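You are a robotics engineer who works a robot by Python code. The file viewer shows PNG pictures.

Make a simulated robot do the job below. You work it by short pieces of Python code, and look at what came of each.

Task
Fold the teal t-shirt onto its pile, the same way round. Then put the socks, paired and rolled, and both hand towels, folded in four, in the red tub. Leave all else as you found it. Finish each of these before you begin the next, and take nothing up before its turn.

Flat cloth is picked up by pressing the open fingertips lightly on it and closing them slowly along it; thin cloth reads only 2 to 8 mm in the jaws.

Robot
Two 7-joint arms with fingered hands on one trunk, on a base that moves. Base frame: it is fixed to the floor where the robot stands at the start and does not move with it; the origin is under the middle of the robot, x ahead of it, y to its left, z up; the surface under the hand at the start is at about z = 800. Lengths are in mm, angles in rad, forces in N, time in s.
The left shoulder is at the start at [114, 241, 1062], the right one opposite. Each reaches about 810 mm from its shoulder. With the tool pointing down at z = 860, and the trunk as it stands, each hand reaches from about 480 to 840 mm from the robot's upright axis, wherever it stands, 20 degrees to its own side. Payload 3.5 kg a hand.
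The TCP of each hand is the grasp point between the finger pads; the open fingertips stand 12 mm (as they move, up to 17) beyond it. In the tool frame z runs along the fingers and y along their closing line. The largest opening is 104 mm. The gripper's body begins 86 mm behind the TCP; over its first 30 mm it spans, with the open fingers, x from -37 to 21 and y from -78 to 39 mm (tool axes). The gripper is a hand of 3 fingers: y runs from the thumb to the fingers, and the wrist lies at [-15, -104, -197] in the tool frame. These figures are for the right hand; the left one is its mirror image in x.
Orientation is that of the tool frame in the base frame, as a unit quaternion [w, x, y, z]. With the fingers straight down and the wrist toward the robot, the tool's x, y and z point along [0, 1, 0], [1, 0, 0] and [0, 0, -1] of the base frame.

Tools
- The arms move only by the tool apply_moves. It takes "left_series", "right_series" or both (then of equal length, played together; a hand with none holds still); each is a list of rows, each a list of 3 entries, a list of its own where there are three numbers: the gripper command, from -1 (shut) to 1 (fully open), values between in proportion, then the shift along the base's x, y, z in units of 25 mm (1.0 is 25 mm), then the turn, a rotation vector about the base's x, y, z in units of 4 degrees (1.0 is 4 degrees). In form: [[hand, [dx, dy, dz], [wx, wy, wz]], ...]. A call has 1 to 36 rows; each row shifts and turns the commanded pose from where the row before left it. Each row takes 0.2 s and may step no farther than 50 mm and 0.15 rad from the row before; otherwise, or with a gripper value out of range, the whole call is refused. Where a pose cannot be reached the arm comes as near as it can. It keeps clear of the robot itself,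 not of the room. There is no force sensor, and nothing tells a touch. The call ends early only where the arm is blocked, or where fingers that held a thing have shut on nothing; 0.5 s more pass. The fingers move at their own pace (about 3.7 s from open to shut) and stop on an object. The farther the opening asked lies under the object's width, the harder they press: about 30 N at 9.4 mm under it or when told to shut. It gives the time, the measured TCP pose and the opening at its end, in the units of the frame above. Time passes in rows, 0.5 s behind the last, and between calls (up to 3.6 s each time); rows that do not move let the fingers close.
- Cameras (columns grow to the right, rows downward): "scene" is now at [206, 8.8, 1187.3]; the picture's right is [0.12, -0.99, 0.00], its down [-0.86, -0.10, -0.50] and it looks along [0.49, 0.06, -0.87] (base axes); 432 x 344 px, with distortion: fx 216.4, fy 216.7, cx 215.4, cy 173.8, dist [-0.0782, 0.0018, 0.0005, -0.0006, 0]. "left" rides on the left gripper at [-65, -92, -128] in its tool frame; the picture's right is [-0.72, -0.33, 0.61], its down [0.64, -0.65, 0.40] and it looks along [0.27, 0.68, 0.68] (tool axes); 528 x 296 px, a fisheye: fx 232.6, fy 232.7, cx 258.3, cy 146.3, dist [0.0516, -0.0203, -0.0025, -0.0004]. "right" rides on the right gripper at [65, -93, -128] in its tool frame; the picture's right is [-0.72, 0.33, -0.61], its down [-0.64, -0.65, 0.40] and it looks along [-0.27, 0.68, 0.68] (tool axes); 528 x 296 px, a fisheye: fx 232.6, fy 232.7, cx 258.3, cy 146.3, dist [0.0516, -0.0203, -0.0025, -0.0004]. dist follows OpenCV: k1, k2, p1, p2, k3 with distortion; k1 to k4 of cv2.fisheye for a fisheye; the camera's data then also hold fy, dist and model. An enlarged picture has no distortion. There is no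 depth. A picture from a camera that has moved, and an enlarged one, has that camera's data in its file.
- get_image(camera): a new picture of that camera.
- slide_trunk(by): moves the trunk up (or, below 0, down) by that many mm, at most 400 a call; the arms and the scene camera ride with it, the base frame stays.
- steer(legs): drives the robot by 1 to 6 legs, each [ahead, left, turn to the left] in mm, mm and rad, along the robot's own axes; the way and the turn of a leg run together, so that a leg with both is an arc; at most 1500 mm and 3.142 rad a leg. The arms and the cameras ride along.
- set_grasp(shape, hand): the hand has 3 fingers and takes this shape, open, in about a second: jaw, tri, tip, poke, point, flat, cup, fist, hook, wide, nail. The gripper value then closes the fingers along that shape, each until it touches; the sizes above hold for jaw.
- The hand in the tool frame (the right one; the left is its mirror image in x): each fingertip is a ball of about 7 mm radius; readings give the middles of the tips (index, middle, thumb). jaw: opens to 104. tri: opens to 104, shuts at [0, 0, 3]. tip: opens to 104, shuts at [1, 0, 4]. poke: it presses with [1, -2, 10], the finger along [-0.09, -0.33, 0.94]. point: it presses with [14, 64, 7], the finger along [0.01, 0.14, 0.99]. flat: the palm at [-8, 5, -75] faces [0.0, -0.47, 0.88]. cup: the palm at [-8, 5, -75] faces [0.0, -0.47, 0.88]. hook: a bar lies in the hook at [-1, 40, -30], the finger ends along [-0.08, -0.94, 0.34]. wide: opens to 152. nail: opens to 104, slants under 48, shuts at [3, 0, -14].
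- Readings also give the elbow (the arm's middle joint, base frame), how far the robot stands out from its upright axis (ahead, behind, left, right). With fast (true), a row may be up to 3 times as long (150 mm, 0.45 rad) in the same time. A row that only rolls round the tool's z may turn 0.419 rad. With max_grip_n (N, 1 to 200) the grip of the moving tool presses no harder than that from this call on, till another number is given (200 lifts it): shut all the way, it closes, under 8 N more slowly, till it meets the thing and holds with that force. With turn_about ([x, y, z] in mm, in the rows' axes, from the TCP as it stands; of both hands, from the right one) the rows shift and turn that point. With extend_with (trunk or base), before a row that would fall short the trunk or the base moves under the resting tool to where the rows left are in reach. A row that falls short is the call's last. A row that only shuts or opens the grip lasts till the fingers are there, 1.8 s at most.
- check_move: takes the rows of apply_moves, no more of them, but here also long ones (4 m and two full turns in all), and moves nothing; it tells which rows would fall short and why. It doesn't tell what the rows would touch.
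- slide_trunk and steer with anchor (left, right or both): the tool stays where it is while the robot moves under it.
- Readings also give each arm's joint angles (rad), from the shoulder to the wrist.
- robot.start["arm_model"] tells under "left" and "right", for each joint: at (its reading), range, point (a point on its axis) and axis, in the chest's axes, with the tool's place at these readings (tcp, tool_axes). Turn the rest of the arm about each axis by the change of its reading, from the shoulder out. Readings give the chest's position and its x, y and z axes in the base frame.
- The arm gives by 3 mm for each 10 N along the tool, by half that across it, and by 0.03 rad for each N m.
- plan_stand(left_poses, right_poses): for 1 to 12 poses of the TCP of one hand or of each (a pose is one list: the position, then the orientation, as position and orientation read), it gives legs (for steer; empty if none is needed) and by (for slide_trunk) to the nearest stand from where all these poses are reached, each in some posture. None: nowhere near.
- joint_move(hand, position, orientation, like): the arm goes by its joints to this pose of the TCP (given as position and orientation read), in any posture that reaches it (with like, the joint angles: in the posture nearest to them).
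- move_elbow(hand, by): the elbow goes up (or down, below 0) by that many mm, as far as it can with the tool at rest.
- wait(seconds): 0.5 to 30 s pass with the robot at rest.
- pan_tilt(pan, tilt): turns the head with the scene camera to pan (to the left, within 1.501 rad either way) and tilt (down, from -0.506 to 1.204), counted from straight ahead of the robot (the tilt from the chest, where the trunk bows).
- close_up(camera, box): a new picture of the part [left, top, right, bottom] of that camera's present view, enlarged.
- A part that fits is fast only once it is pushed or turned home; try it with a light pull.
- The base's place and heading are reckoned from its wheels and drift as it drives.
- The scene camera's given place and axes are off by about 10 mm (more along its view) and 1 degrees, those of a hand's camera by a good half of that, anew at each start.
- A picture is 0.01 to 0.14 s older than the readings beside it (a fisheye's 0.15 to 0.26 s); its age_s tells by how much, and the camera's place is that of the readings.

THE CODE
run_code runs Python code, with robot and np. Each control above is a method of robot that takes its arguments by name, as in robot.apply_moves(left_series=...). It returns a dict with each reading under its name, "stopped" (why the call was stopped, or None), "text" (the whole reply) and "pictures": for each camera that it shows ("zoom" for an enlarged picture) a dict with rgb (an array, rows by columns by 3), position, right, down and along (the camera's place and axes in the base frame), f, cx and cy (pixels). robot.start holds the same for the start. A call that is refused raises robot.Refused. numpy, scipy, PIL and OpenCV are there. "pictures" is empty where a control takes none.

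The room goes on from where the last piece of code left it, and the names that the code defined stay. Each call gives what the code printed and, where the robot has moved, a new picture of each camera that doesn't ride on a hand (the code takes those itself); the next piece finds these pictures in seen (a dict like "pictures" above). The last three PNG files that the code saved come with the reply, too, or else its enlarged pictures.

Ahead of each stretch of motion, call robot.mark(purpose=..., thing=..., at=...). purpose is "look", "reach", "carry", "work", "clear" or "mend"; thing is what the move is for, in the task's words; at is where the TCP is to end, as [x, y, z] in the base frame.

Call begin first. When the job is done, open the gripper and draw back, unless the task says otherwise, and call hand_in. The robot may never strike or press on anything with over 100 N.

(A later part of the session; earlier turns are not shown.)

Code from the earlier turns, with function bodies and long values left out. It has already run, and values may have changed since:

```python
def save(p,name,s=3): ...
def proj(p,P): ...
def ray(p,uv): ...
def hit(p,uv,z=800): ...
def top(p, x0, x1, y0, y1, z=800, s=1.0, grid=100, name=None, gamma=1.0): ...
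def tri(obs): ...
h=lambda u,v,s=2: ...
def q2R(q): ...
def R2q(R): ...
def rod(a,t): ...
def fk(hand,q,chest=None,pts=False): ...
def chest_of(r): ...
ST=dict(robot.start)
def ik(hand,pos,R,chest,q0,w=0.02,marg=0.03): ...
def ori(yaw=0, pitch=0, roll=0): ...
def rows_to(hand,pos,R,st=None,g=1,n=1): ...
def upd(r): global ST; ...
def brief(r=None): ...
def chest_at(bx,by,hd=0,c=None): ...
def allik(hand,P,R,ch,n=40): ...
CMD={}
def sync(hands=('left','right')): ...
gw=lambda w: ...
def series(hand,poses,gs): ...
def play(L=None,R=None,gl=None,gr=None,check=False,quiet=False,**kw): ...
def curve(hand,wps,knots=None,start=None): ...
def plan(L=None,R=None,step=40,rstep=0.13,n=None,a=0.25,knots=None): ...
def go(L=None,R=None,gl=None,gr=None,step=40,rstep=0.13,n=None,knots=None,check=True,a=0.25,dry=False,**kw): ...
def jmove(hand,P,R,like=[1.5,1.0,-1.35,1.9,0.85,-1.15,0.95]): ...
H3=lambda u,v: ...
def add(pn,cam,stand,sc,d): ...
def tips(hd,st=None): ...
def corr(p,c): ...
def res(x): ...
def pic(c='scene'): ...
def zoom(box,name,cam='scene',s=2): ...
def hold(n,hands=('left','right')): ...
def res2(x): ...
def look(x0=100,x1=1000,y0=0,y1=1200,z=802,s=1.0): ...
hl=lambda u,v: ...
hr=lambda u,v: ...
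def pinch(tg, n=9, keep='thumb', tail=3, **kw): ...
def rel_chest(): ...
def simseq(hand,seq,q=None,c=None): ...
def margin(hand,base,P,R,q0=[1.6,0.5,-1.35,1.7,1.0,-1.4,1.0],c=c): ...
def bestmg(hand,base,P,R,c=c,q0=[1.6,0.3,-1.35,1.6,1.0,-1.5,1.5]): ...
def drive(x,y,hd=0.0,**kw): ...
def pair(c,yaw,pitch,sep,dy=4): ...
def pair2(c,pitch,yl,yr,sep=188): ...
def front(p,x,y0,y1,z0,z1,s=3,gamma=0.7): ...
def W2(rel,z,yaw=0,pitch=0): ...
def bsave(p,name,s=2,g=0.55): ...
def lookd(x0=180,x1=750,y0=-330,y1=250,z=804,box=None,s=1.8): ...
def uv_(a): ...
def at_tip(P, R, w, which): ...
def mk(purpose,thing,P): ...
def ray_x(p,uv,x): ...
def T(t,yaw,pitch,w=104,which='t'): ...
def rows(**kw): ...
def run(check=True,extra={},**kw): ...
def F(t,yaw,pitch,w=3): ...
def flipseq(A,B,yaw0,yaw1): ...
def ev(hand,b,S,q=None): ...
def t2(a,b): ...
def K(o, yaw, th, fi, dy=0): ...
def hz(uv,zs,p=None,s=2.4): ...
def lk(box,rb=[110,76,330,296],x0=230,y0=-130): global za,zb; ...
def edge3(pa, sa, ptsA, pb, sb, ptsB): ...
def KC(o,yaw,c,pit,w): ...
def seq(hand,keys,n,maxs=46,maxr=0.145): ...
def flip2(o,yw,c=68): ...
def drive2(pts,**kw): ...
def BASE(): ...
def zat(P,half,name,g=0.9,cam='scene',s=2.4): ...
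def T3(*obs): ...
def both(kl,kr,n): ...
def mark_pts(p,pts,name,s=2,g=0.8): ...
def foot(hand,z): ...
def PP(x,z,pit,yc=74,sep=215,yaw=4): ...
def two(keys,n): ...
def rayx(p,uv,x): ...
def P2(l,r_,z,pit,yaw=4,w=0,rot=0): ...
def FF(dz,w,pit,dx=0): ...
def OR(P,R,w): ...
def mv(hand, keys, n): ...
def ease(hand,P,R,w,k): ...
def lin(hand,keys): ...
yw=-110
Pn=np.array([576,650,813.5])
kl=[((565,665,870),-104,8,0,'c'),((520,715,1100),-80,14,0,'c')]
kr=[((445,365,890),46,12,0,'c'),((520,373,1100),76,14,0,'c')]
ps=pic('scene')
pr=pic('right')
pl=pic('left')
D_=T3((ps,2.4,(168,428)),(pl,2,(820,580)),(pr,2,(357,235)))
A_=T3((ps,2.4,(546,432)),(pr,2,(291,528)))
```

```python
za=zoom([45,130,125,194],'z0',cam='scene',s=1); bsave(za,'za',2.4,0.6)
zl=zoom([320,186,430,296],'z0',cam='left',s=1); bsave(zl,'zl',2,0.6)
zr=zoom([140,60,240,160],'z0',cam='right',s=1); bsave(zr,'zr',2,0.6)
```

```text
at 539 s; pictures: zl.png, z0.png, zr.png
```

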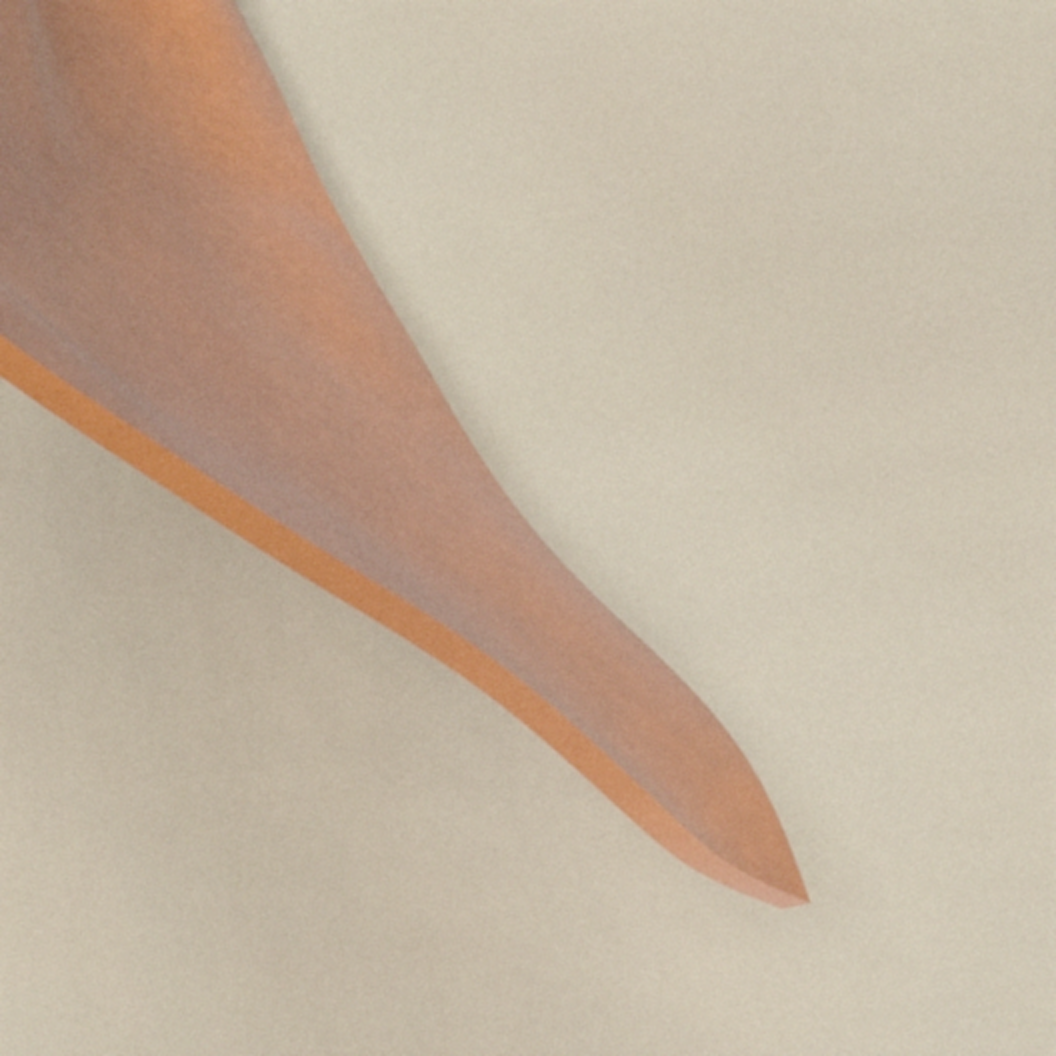

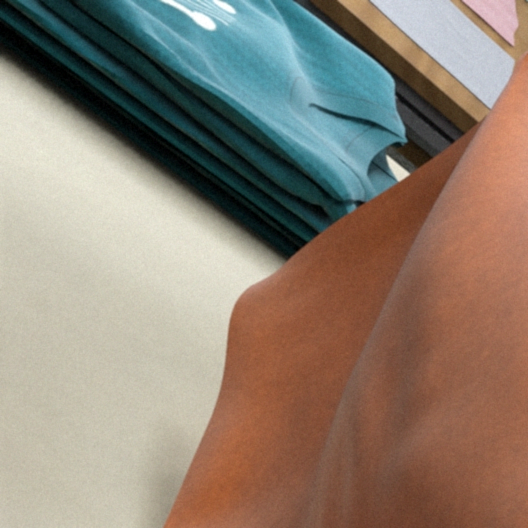

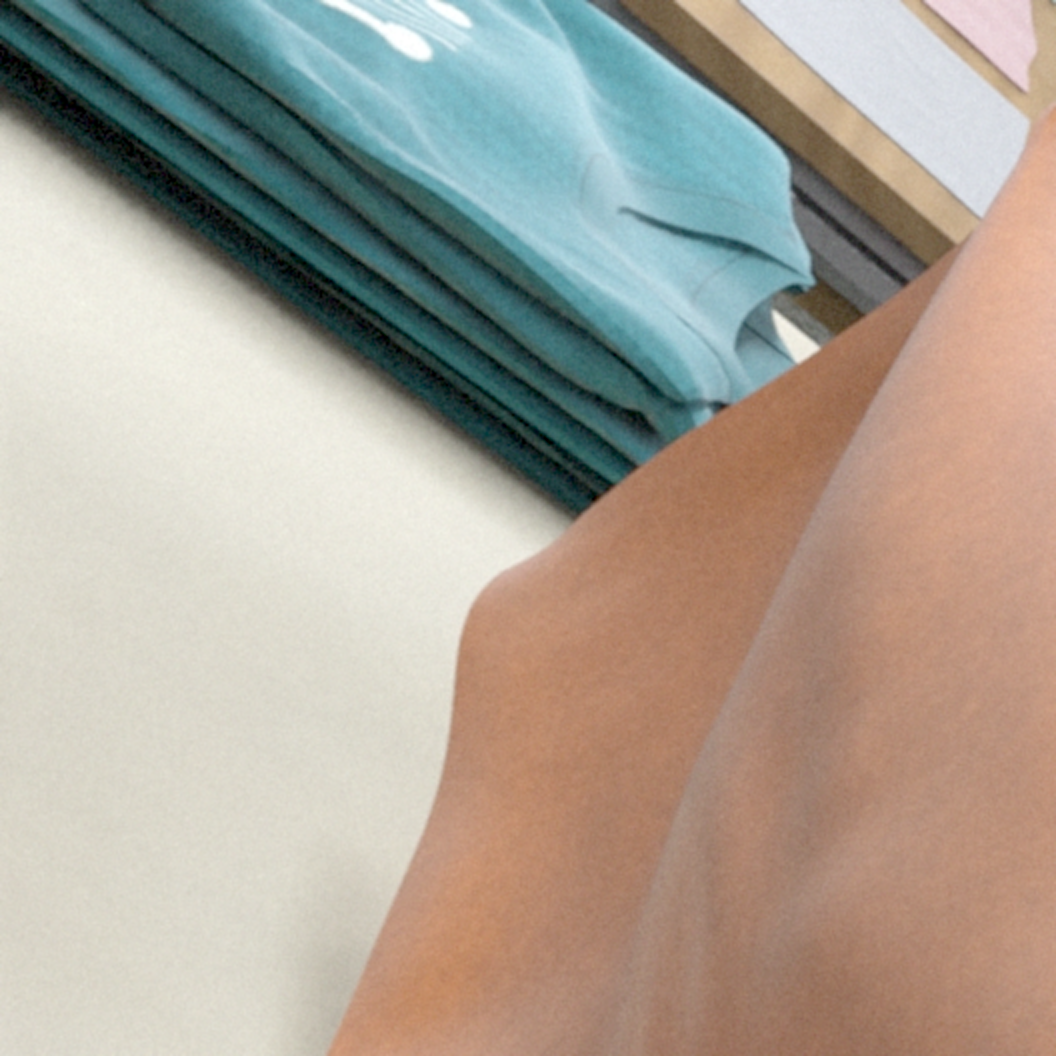

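View /workdir/runs/start0/za.png

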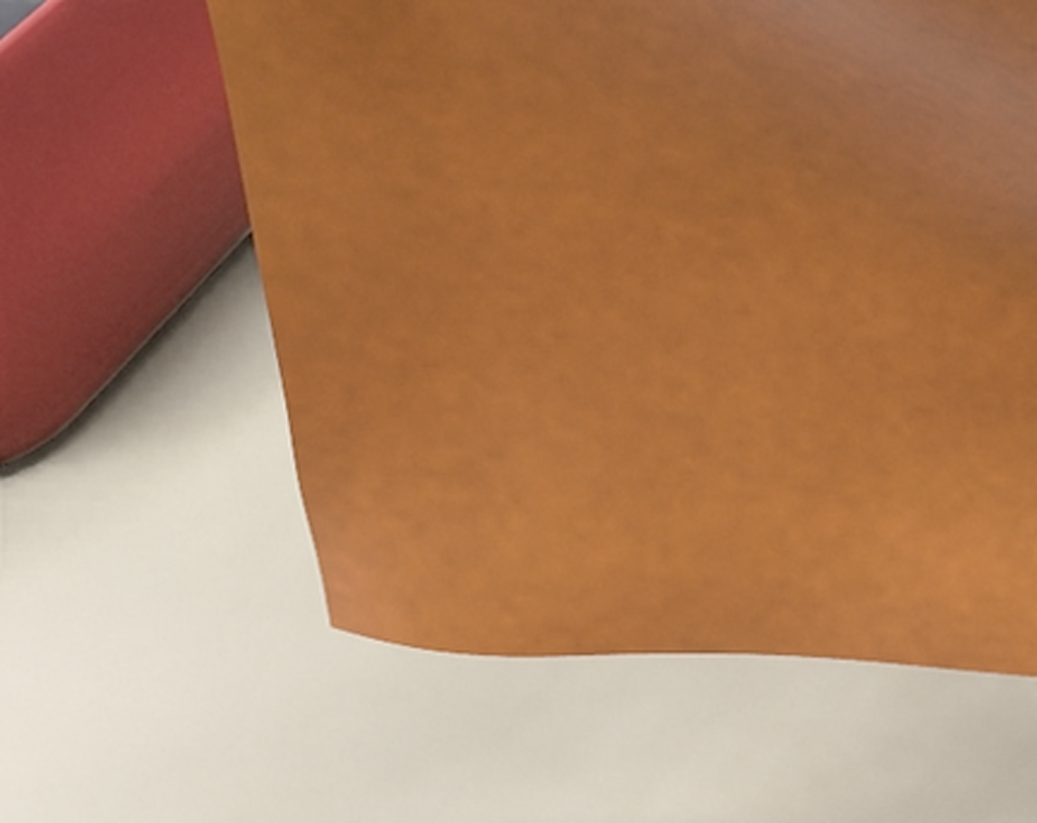

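```python
D_=T3((za,2.4,(332,627)),(zl,2,(808,902)))
edge3(zl,2,[(690,840),(500,668),(250,510),(0,340)],za,2.4,[(332,627),(300,500),(255,250),(208,0)])
edge3(zl,2,[(740,750),(520,515),(350,230),(250,20)],ps,2.4,[(165,432),(200,436),(250,436),(330,445),(420,452),(500,447),(548,436)])
```

```text
[519.8 755.5 884.7] [0.4 0.4]
(690, 840) [526.  753.2 909.4] 0.1
(500, 668) [530.3 743.2 946.2] 0.2
(250, 510) [540.6 735.8 988.3] 0.1
(0, 340) [ 546.6  725.1 1013.1] 10.4
(740, 750) [518.1 736.2 881.8] 0.1
(520, 515) [532.3 688.9 866.9] 0.2
(350, 230) [538.5 608.5 849.9] 0.1
(250, 20) [536.5 529.9 845.1] 0.1
at 539 s; pictures: none, as the robot has not moved
```

```python
mk('work','orange hand towel, fold it lengthwise',(400,366,895))
path=[(575,1063,1072),(590,1040,1058),(547,1006,1028),(504,980,1000),(464,952,970),(430,920,936),(402,886,900)]
kl=[((x,722,zl_),-82,22,0,'c') for x,zl_,zr_ in path]; kr=[((x+(zl_-zr_)*0,366,zr_),80,22,0,'c') for x,zl_,zr_ in path]
kl[2]=((550,722,1016),-82,22,0,'c'); kl[3]=((509,722,990),-82,22,0,'c'); kl[4]=((470,722,960),-82,22,0,'c');kl[5]=((434,722,925),-82,22,0,'c')
kr[2]=((550,366,1034),80,22,0,'c'); kr[3]=((509,366,1007),80,22,0,'c'); kr[4]=((470,366,976),80,22,0,'c');kr[5]=((434,366,941),80,22,0,'c')
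kl[6]=((404,722,887),-82,22,0,'c'); kr[6]=((404,366,902),80,22,0,'c')
r=run(left=lin('left',kl),right=lin('right',kr))
ps=pic('scene'); bsave(ps,'s',2.4,0.7)
pr=pic('right'); bsave(pr,'r',2,0.7)
pl=pic('left'); bsave(pl,'l',2,0.7)
```

```text
Traceback (most recent call last):
  File "code197", line 7, in <module>
    r=run(left=lin('left',kl),right=lin('right',kr))
  File "code85", line 17, in run
    r=robot.apply_moves(**ser,**extra); upd(r)
Refused: row 6 steps farther than a row can; nothing moved
at 539 s; pictures: scene
```

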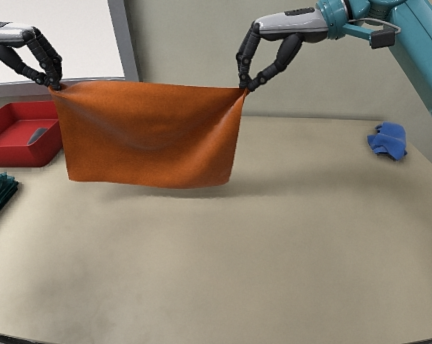

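```python
path=[(575,1063,1072),(590,1040,1058),(550,1016,1034),(510,991,1008),(473,963,979),(441,931,946),(416,900,915),(404,880,894)]
kl=[((x,722,a),-82,22,0,'c') for x,a,b in path]; kr=[((x,366,b),80,22,0,'c') for x,a,b in path]
r=run(left=lin('left',kl),right=lin('right',kr))
ps=pic('scene'); bsave(ps,'s',2.4,0.7)
pr=pic('right'); bsave(pr,'r',2,0.7)
pl=pic('left'); bsave(pl,'l',2,0.7)
```

```text
left err [ 0.3  0.2 -0.4] w 0.0 [[-6.2, 7.7, 3.5], [11.3, -4.1, -1.0], [-0.3, 0.7, -0.2]] None
   right err [-0.1 -0.6  0.4] w 0.0 [[7.4, 9.7, 5.1], [-10.8, 2.9, 2.4], [4.6, -3.1, 1.8]] None
at 541 s; pictures: scene, s.png, r.png, l.png
```

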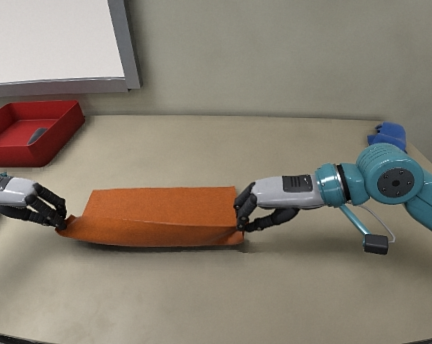

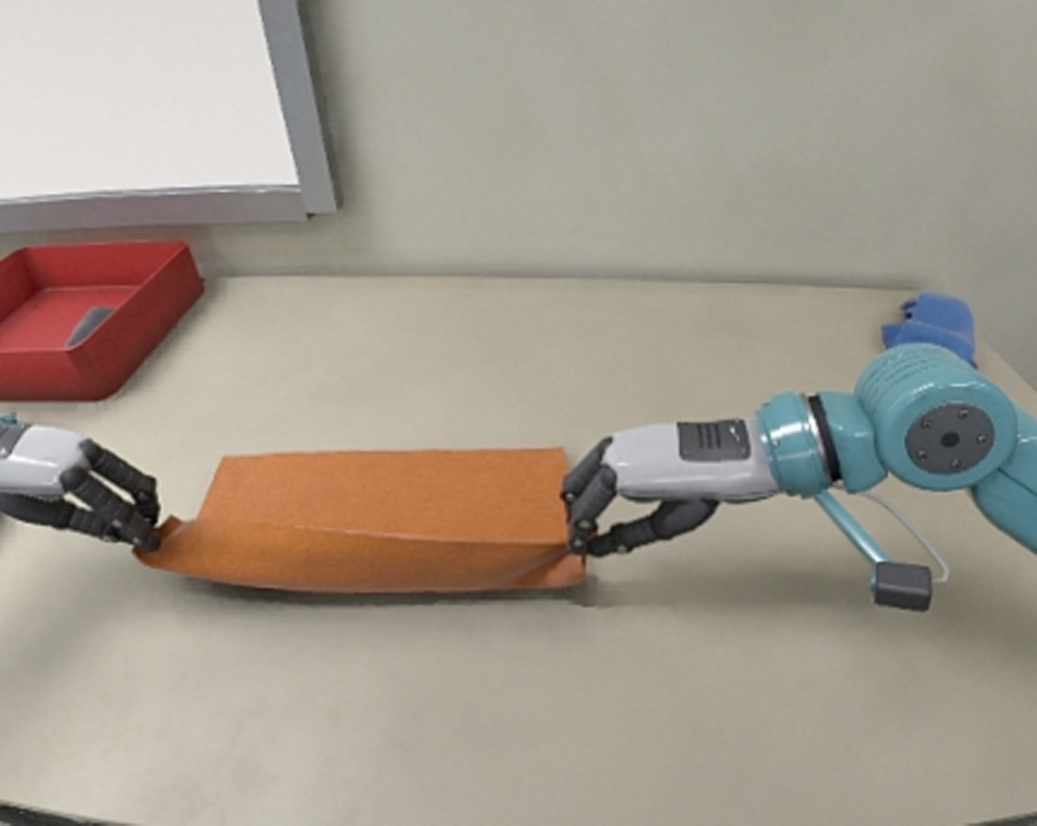

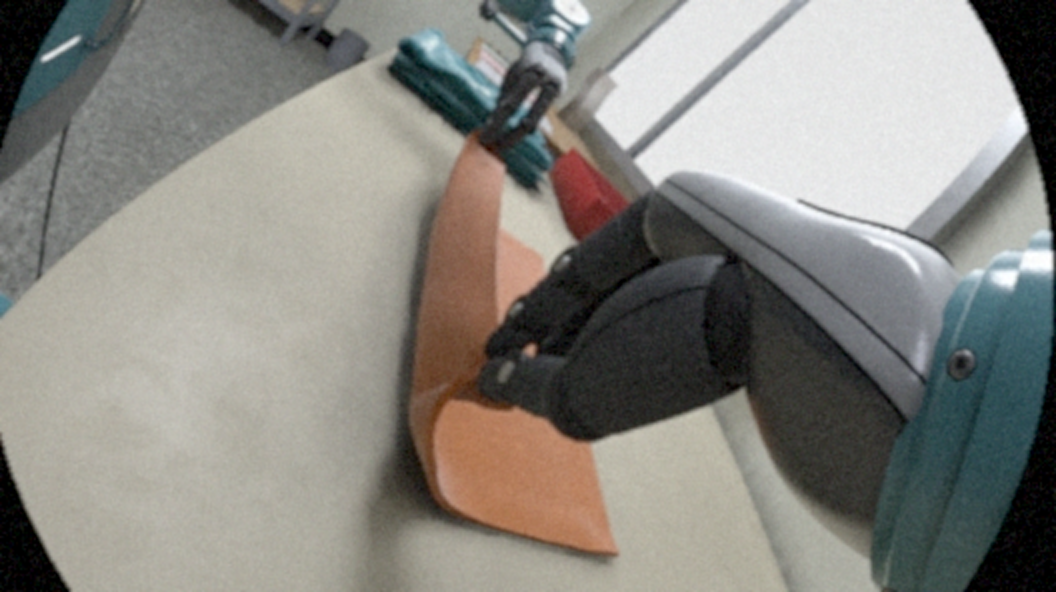

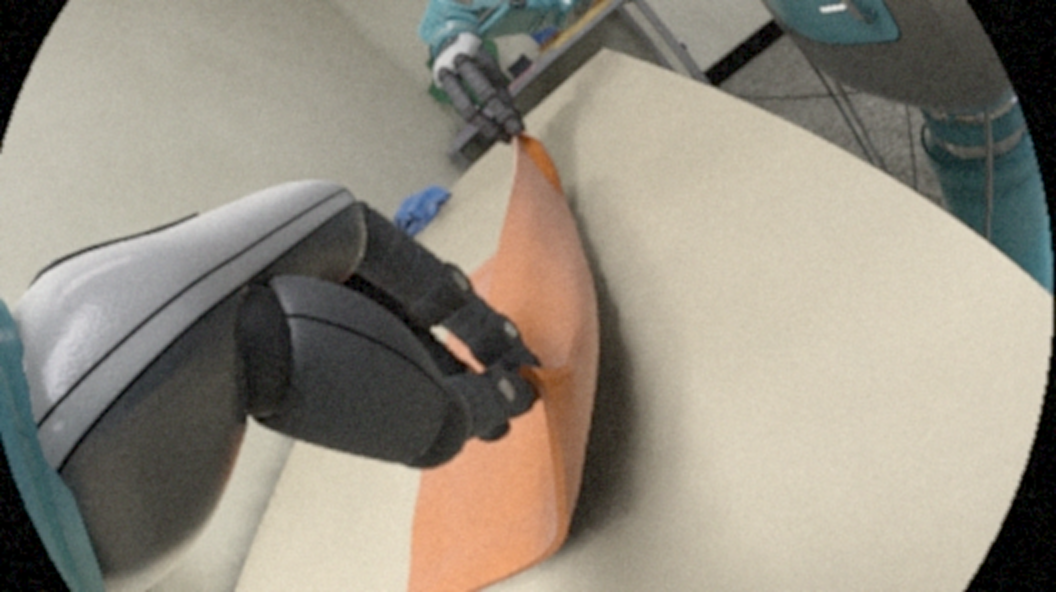

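```python
z=zoom([40,160,270,270],'z0',cam='scene',s=1); bsave(z,'z',2.4,0.7)
za=zoom([40,190,100,238],'z0',cam='scene',s=1); bsave(za,'za',2.4,0.6)
for uv in [(223,457),(400,450),(562,448)]: print(hit(ps,np.array(uv)/2.4,805)[0].round())
print(hit(pr,np.array((618,553))/2,806)[0].round())
print(T3((ps,2.4,(562,448)),(pr,2,(618,553))))
bsave(z,'z',2.4,0.7)
```

```text
[560. 746. 805.]
[576. 551. 805.]
[583. 373. 805.]
[587. 378. 806.]
[576.6 373.5 812. ] [0.4 0.4]
[576.6 373.5 812. ]
at 541 s; pictures: z0.png, za.png, z.png
```

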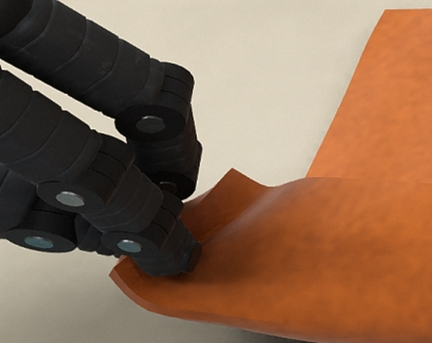

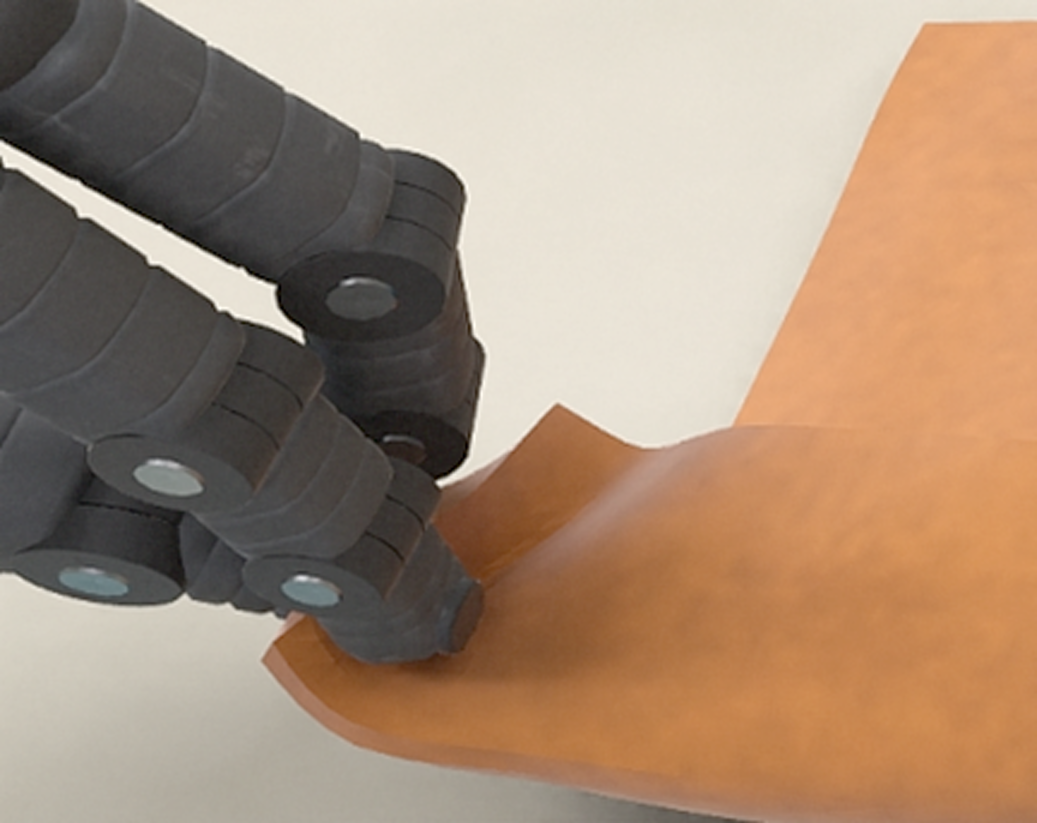

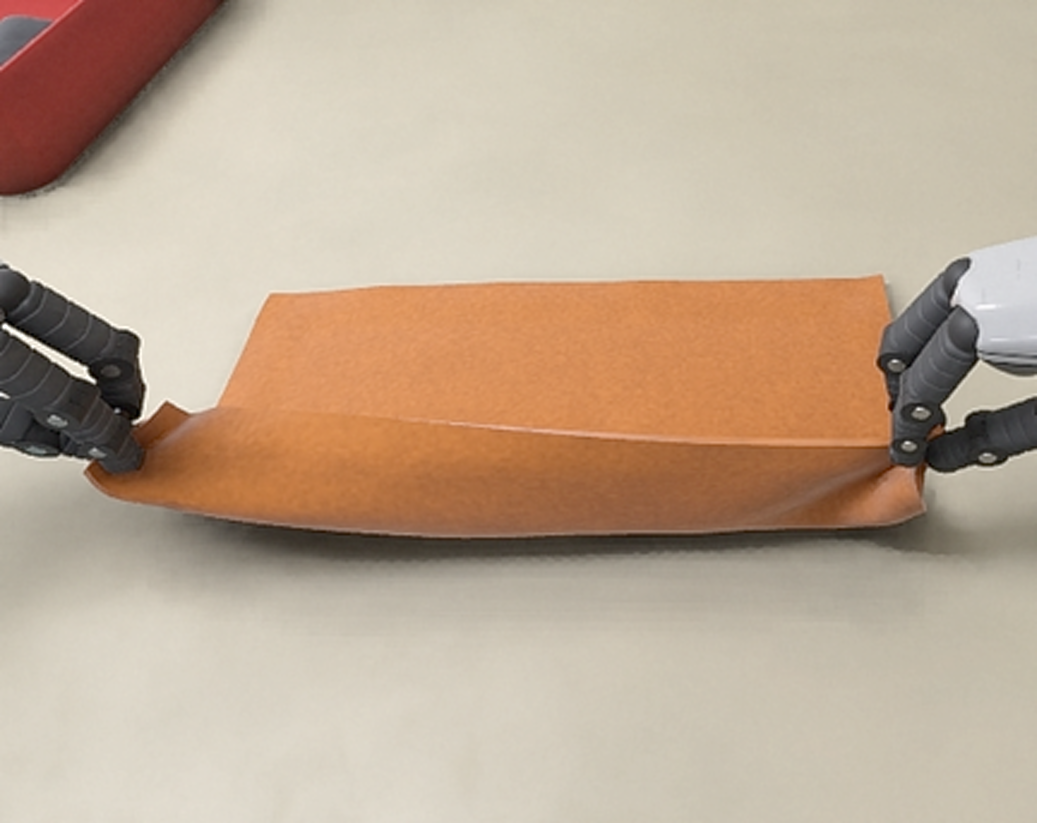

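```python
mk('work','orange hand towel, fold it lengthwise',(565,380,824))
kl=[((458,727,878),-84,24,0,'c'),((491,731,851),-86,26,0,'c'),((521,733,826),-87,28,0,'c')]
kr=[((486,372,890),85,24,0,'c'),((529,377,856),89,26,0,'c'),((564,380,826),92,28,0,'c')]
r=run(**both(kl,kr,[3,2,3]))
z=zoom([40,160,270,270],'z0',cam='scene',s=1); bsave(z,'z',2.4,0.7)
pr=pic('right'); bsave(pr,'r',2,0.7)
pl=pic('left'); bsave(pl,'l',2,0.7)
```

```text
left err [ 0.2  0.6 -0.3] w 0.0 [[-7.3, 6.9, 3.7], [11.3, -4.1, -1.0], [-0.3, 0.7, -0.2]] None
   right err [ 0.1 -0.4  1.1] w 0.0 [[7.4, 9.7, 5.1], [-10.8, 2.9, 2.4], [4.6, -3.1, 1.8]] None
at 544 s; pictures: scene, z.png, r.png, l.png
```

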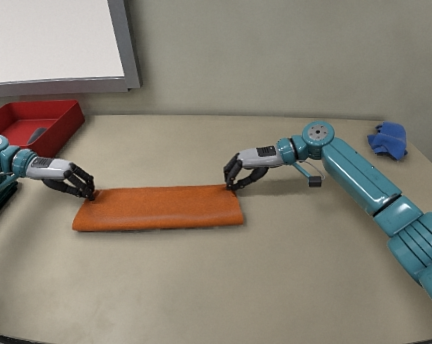

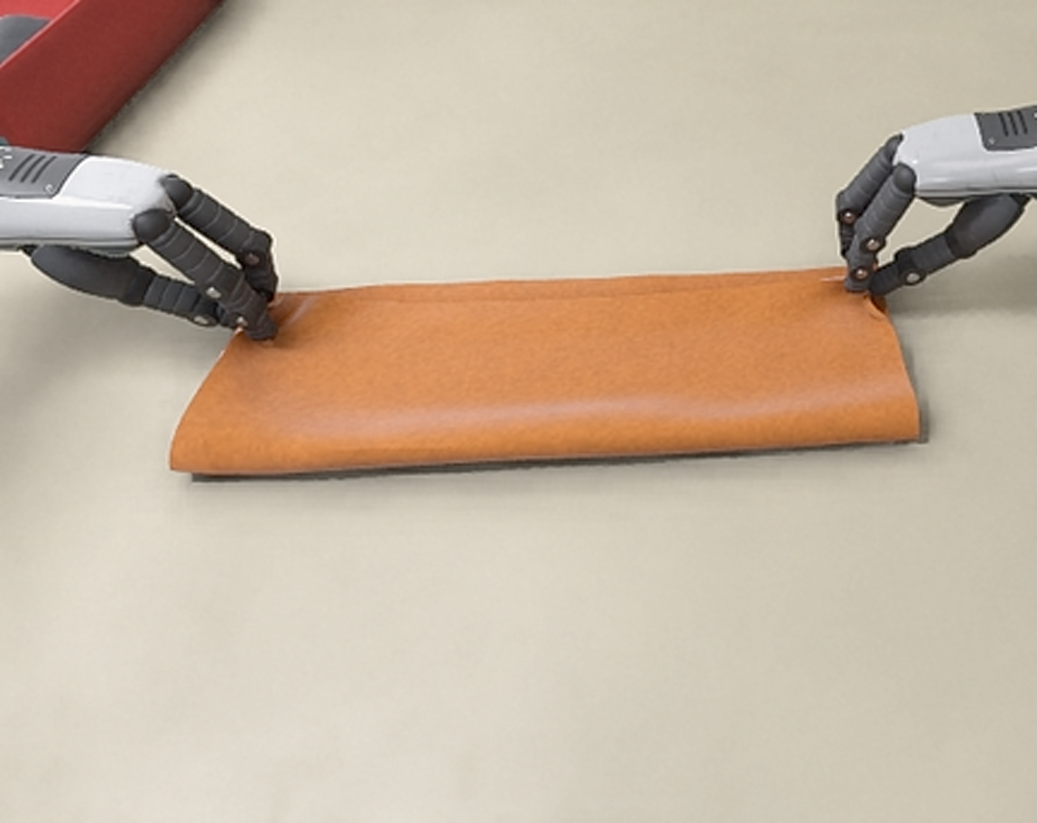

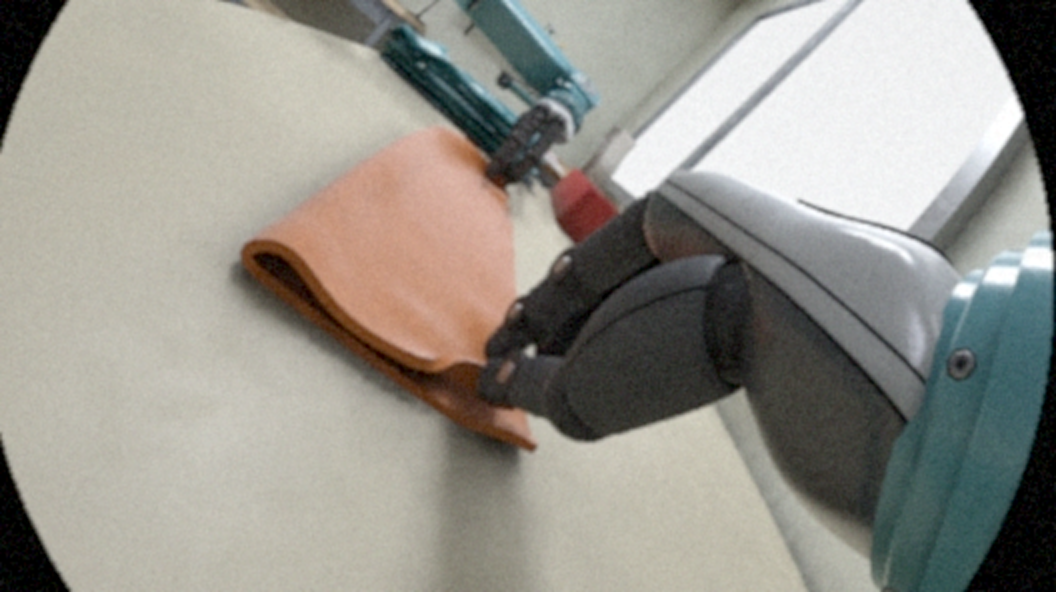

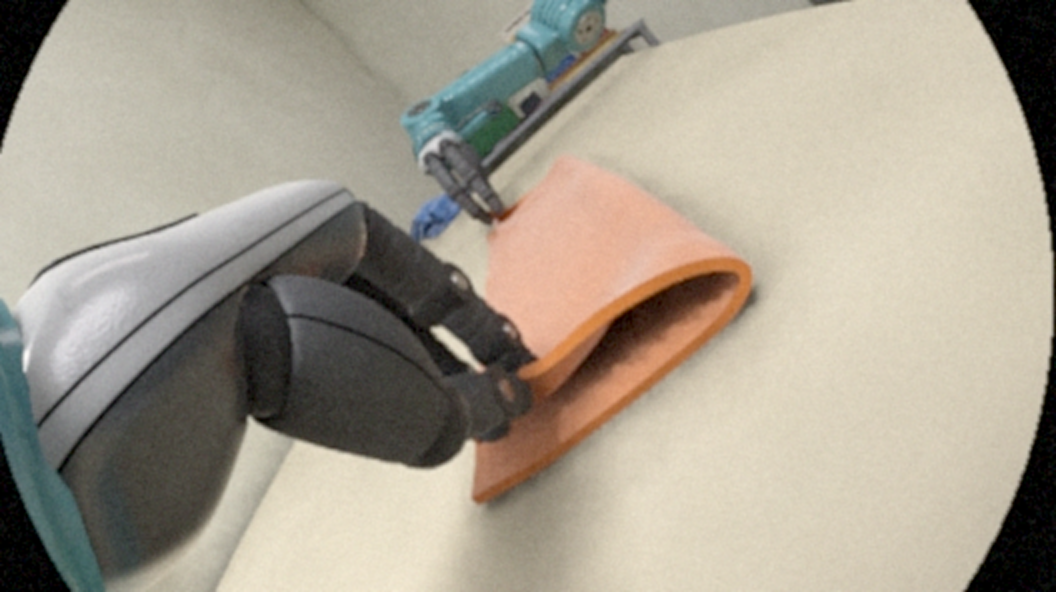

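```python
za=zoom([80,170,160,234],'z0',cam='scene',s=1); bsave(za,'za',2.4,0.7)
zb=zoom([180,165,260,229],'z0',cam='scene',s=1); bsave(zb,'zb',2.4,0.7)
for uv,zz in [((400,287),805),((400,300),812),((600,277),805),((600,296),812),((800,269),805),((800,281),815)]: print(hit(z,np.array(uv)/2.4,zz)[0].round())
print('A',hit(pr,np.array((535,445))/2,810)[0].round(),'D',hit(pl,np.array((475,498))/2,805)[0].round())
bsave(za,'za',2.4,0.7)
```

```text
[567. 669. 805.]
[551. 661. 812.]
[579. 548. 805.]
[556. 543. 812.]
[588. 423. 805.]
[568. 423. 815.]
A [594. 383. 810.] D [561. 741. 805.]
at 544 s; pictures: z0.png, zb.png, za.png
```

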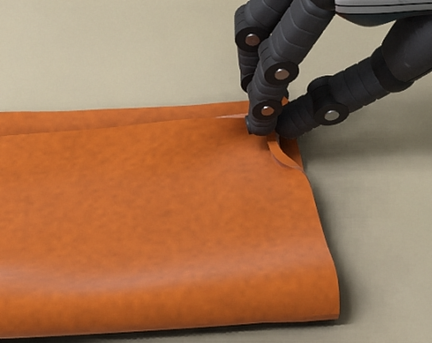

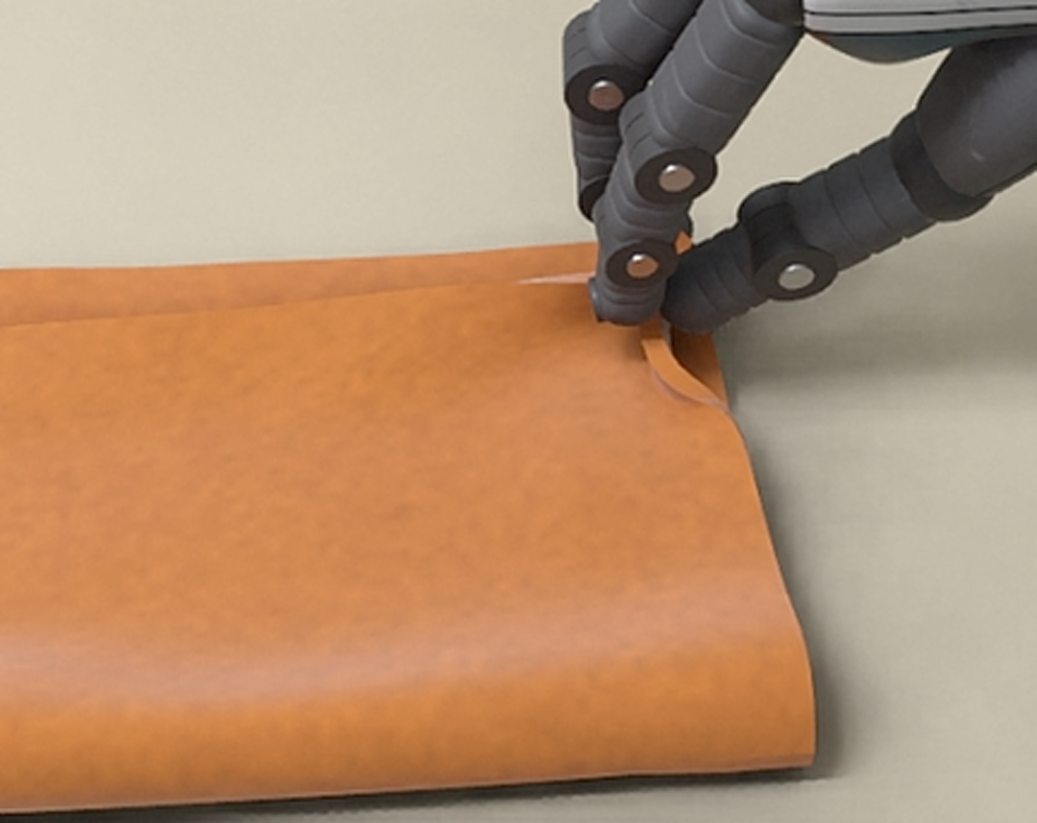

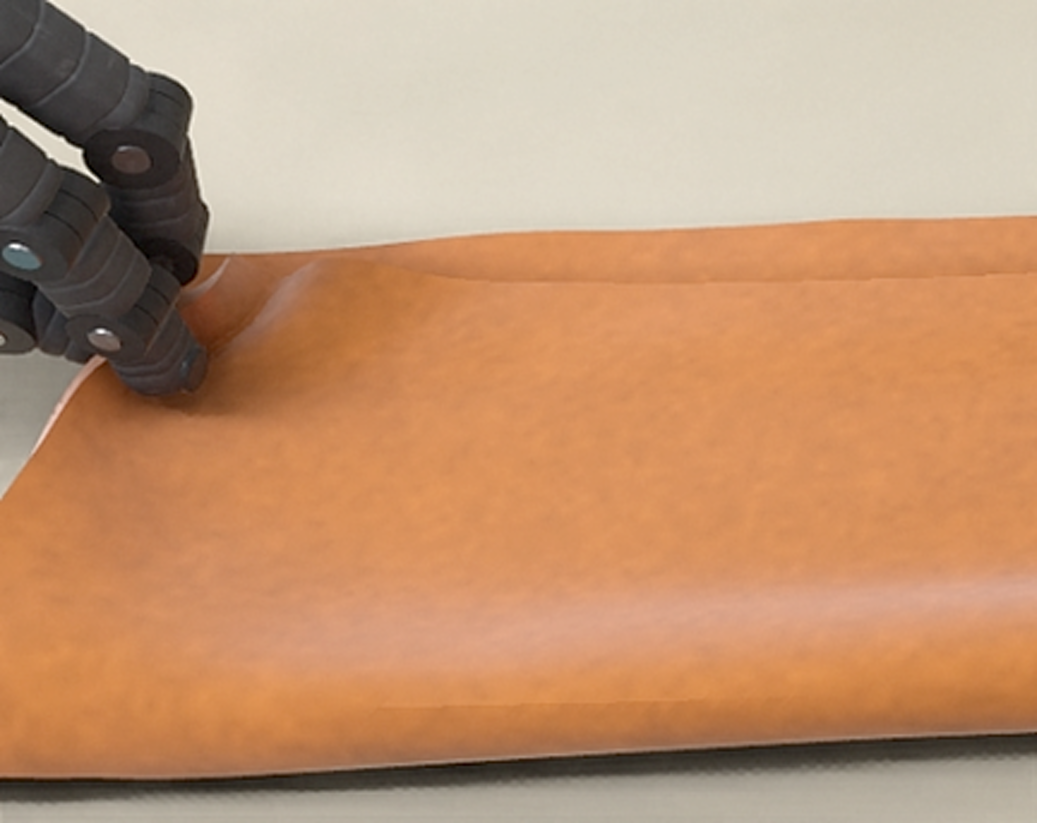

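```python
kl=[((528,733,835),-87,28,0,'c'),((535,733,830),-87,28,0,'c'),((536,733,823),-87,28,0,'c')]
kr=[((574,381,836),92,28,0,'c'),((583,381,830),92,28,0,'c'),((584,381,823),92,28,0,'c')]
r=run(**both(kl,kr,[1,1,1]))
z=zoom([40,160,270,270],'z0',cam='scene',s=1); bsave(z,'z',2.4,0.7)
pr=pic('right'); bsave(pr,'r',2,0.7)
pl=pic('left'); bsave(pl,'l',2,0.7)
```

```text
left err [ 0.2  0.4 -0.7] w 0.0 [[-7.3, 6.9, 3.7], [11.3, -4.1, -1.0], [-0.3, 0.7, -0.2]] None
   right err [-0.3 -0.4  1.1] w 0.0 [[7.2, 8.7, 4.5], [-10.8, 2.9, 2.4], [4.6, -3.1, 1.8]] None
at 545 s; pictures: scene, z.png, r.png, l.png
```

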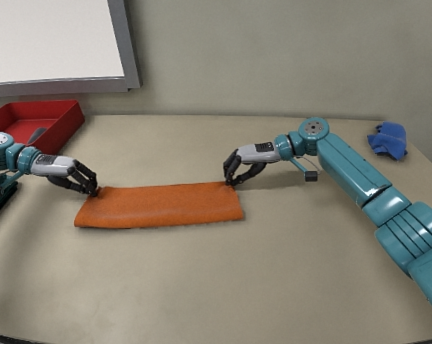

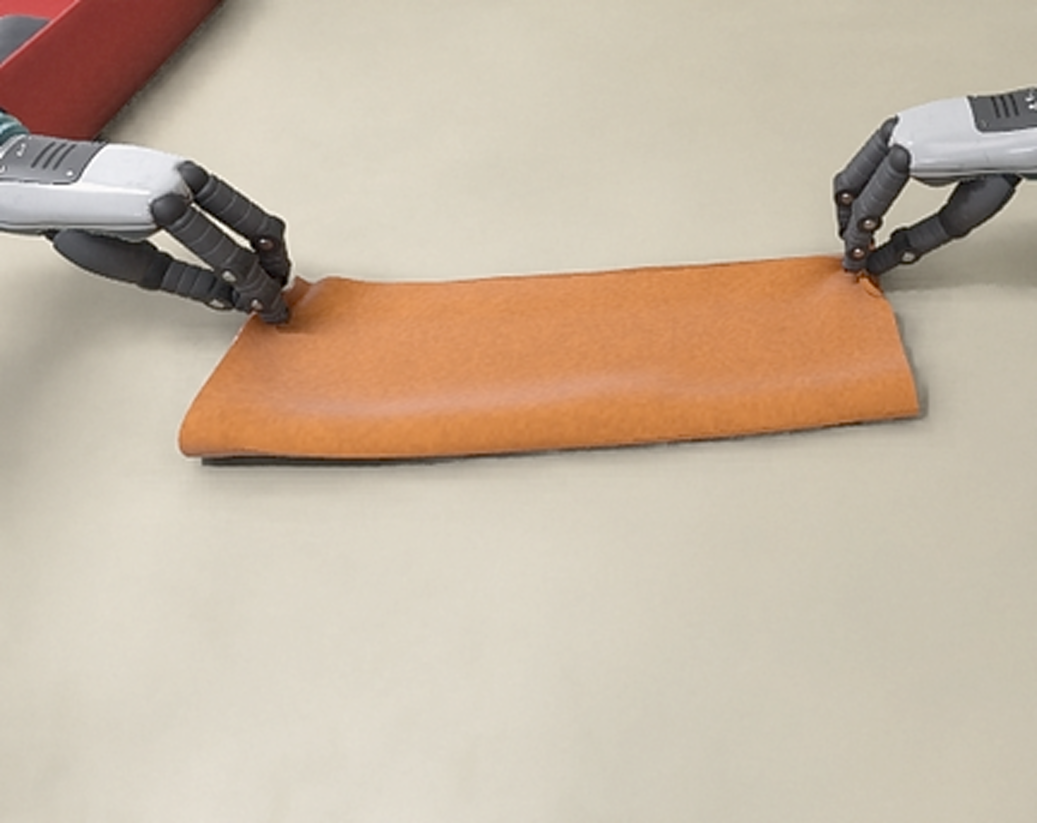

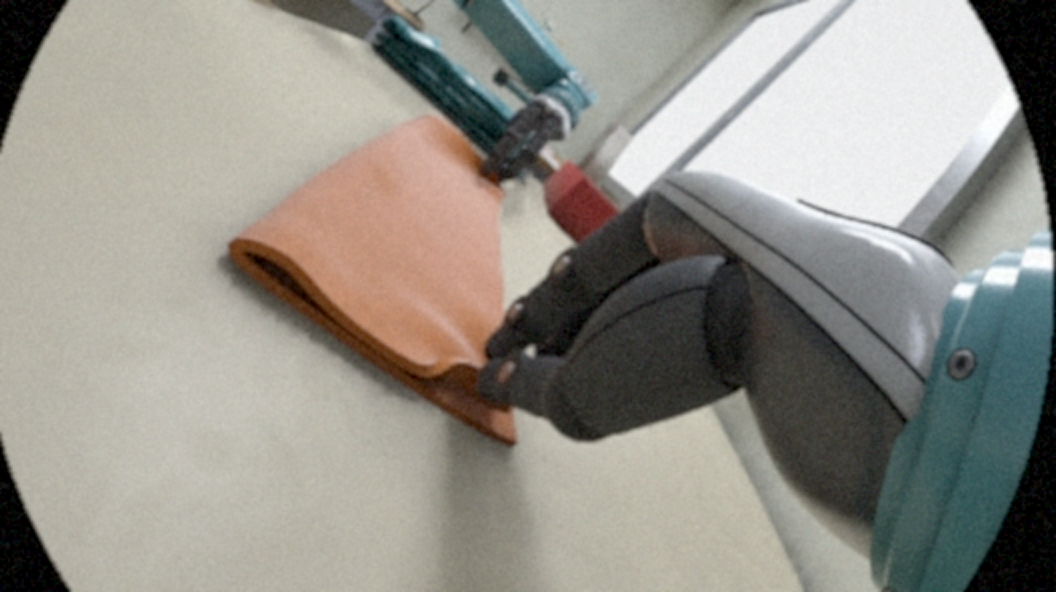

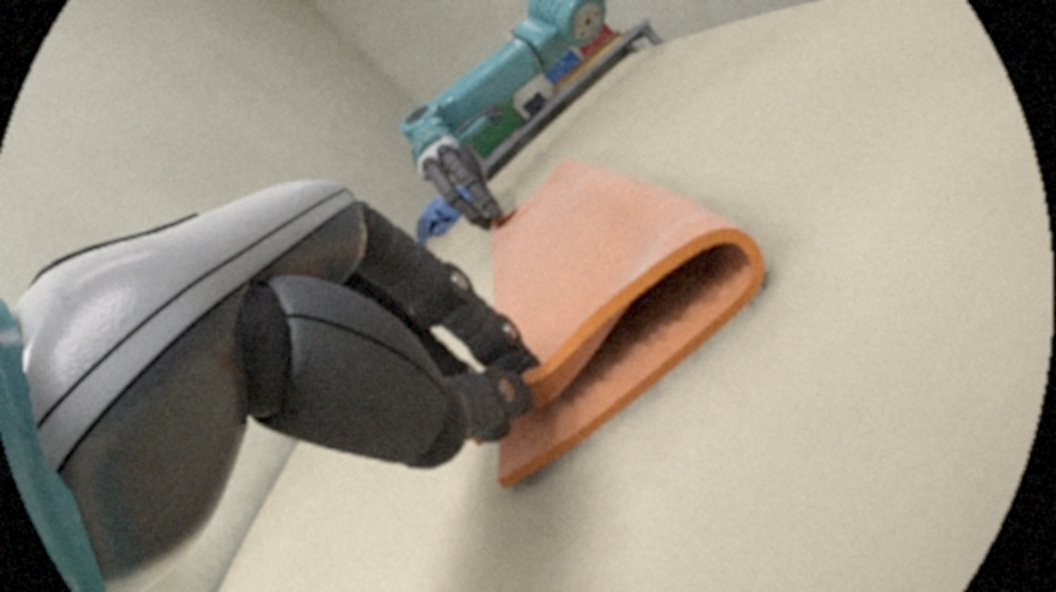

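```python
def rel(hand,yaw,hf,ht,span=42):
    t=tips(hand); f=(t[0]+t[1])/2; u=uv_(yaw)[:2]
    P=CMD[hand][0]; s=np.dot(f[:2]-P[:2],u); o=P[:2]+u*s
    return K(o,yaw,(-span,ht),(0,hf))
kl=rel('left',-87,22,17); kr=rel('right',92,22,17)
mk('clear','orange hand towel',(550,350,900))
r=run(**both([kl],[kr],[6]))
Pl=CMD['left'][0]; Pr=CMD['right'][0]
r=run(**both([(Pl+[-6,4,25],-87,9,28,'c'),((515,740,865),-87,6,29,'c')],[(Pr+[0,-4,25],92,9,28,'c'),((550,340,900),75,8,30,'c')],[2,2]))
z=zoom([40,160,270,270],'z0',cam='scene',s=1); bsave(z,'z',2.4,0.7)
zl=zat((510,735,812),90,'zl',g=0.7,cam='left',s=2)
pr=pic('right'); bsave(pr,'r',2,0.7)
```

```text
left err [ 0.4  0.4 -0.5] w 33.2 [[-6.1, 25.0, 2.7], [10.6, 28.0, 4.1], [0.3, -21.1, 2.6]] None
   right err [ 0.2 -0.3  0.4] w 26.5 [[6.0, 20.8, 4.7], [-11.3, 21.0, 4.4], [0.2, -21.5, 3.1]] None
   left err [-0.4  0.5 -0.4] w 28.0 [[-6.0, 21.4, 5.1], [11.0, 21.3, 4.3], [0.0, -21.8, 2.6]] None
   right err [ 0.6 -0.9  0.7] w 29.5 [[6.7, 21.4, 3.7], [-10.9, 21.9, 3.9], [0.3, -23.3, 3.0]] None
at 548 s; pictures: scene, z0.png, zl.png, r.png
```

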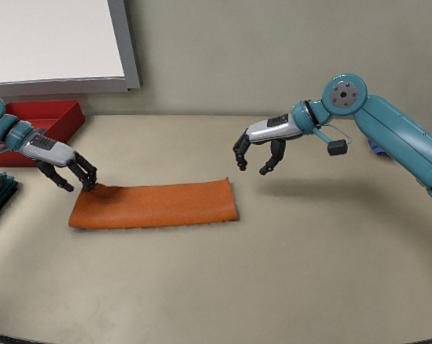

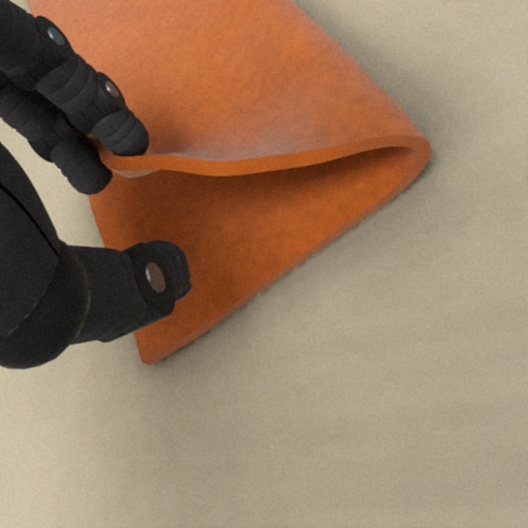

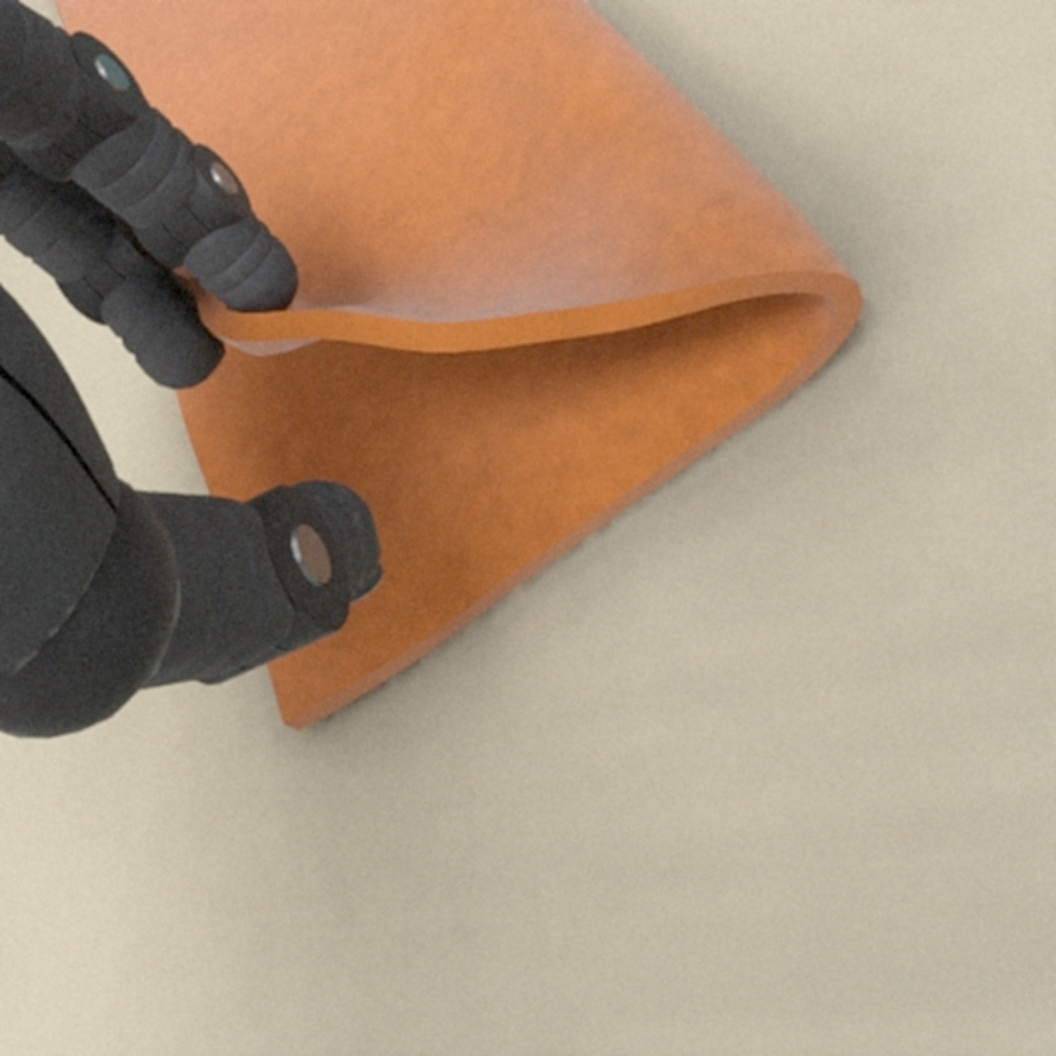

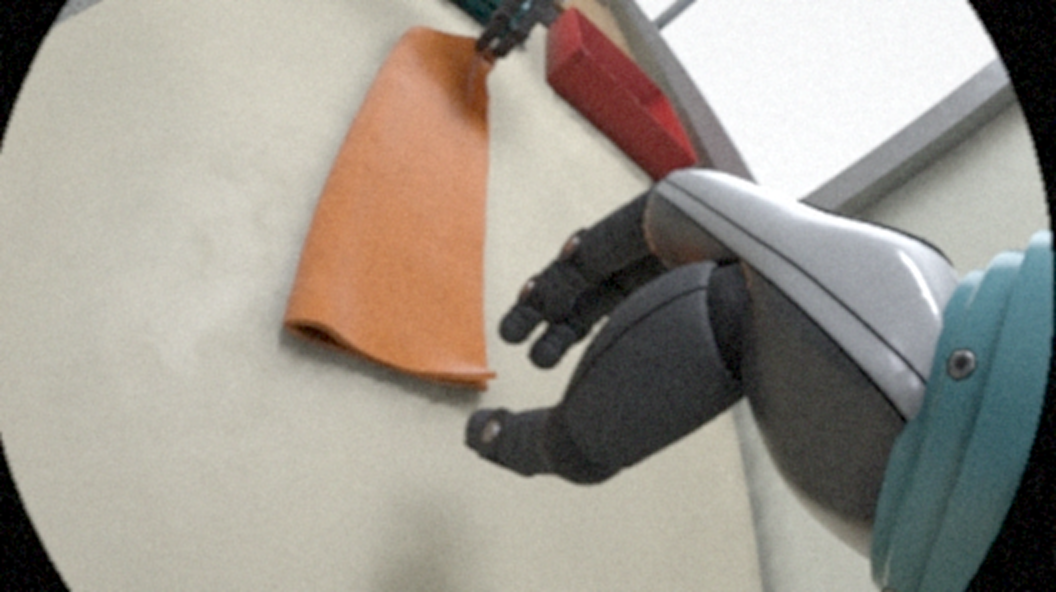

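```python
za=zat((520,722,850),30,'za',g=0.6)
c=proj(pr,np.array([[520,722,850.]]))[0]
zr=zoom([int(c[0])-30,0,int(c[0])+30,60],'z0',cam='right',s=1); bsave(zr,'zr',2,0.6)
bsave(za,'za',2.4,0.6)
print(tips('left').round(1))
```

```text
[[509.8 718.4 861.8]
 [526.8 719.5 862.5]
 [513.4 761.9 859.7]]
at 548 s; pictures: z0.png, zr.png, za.png
```

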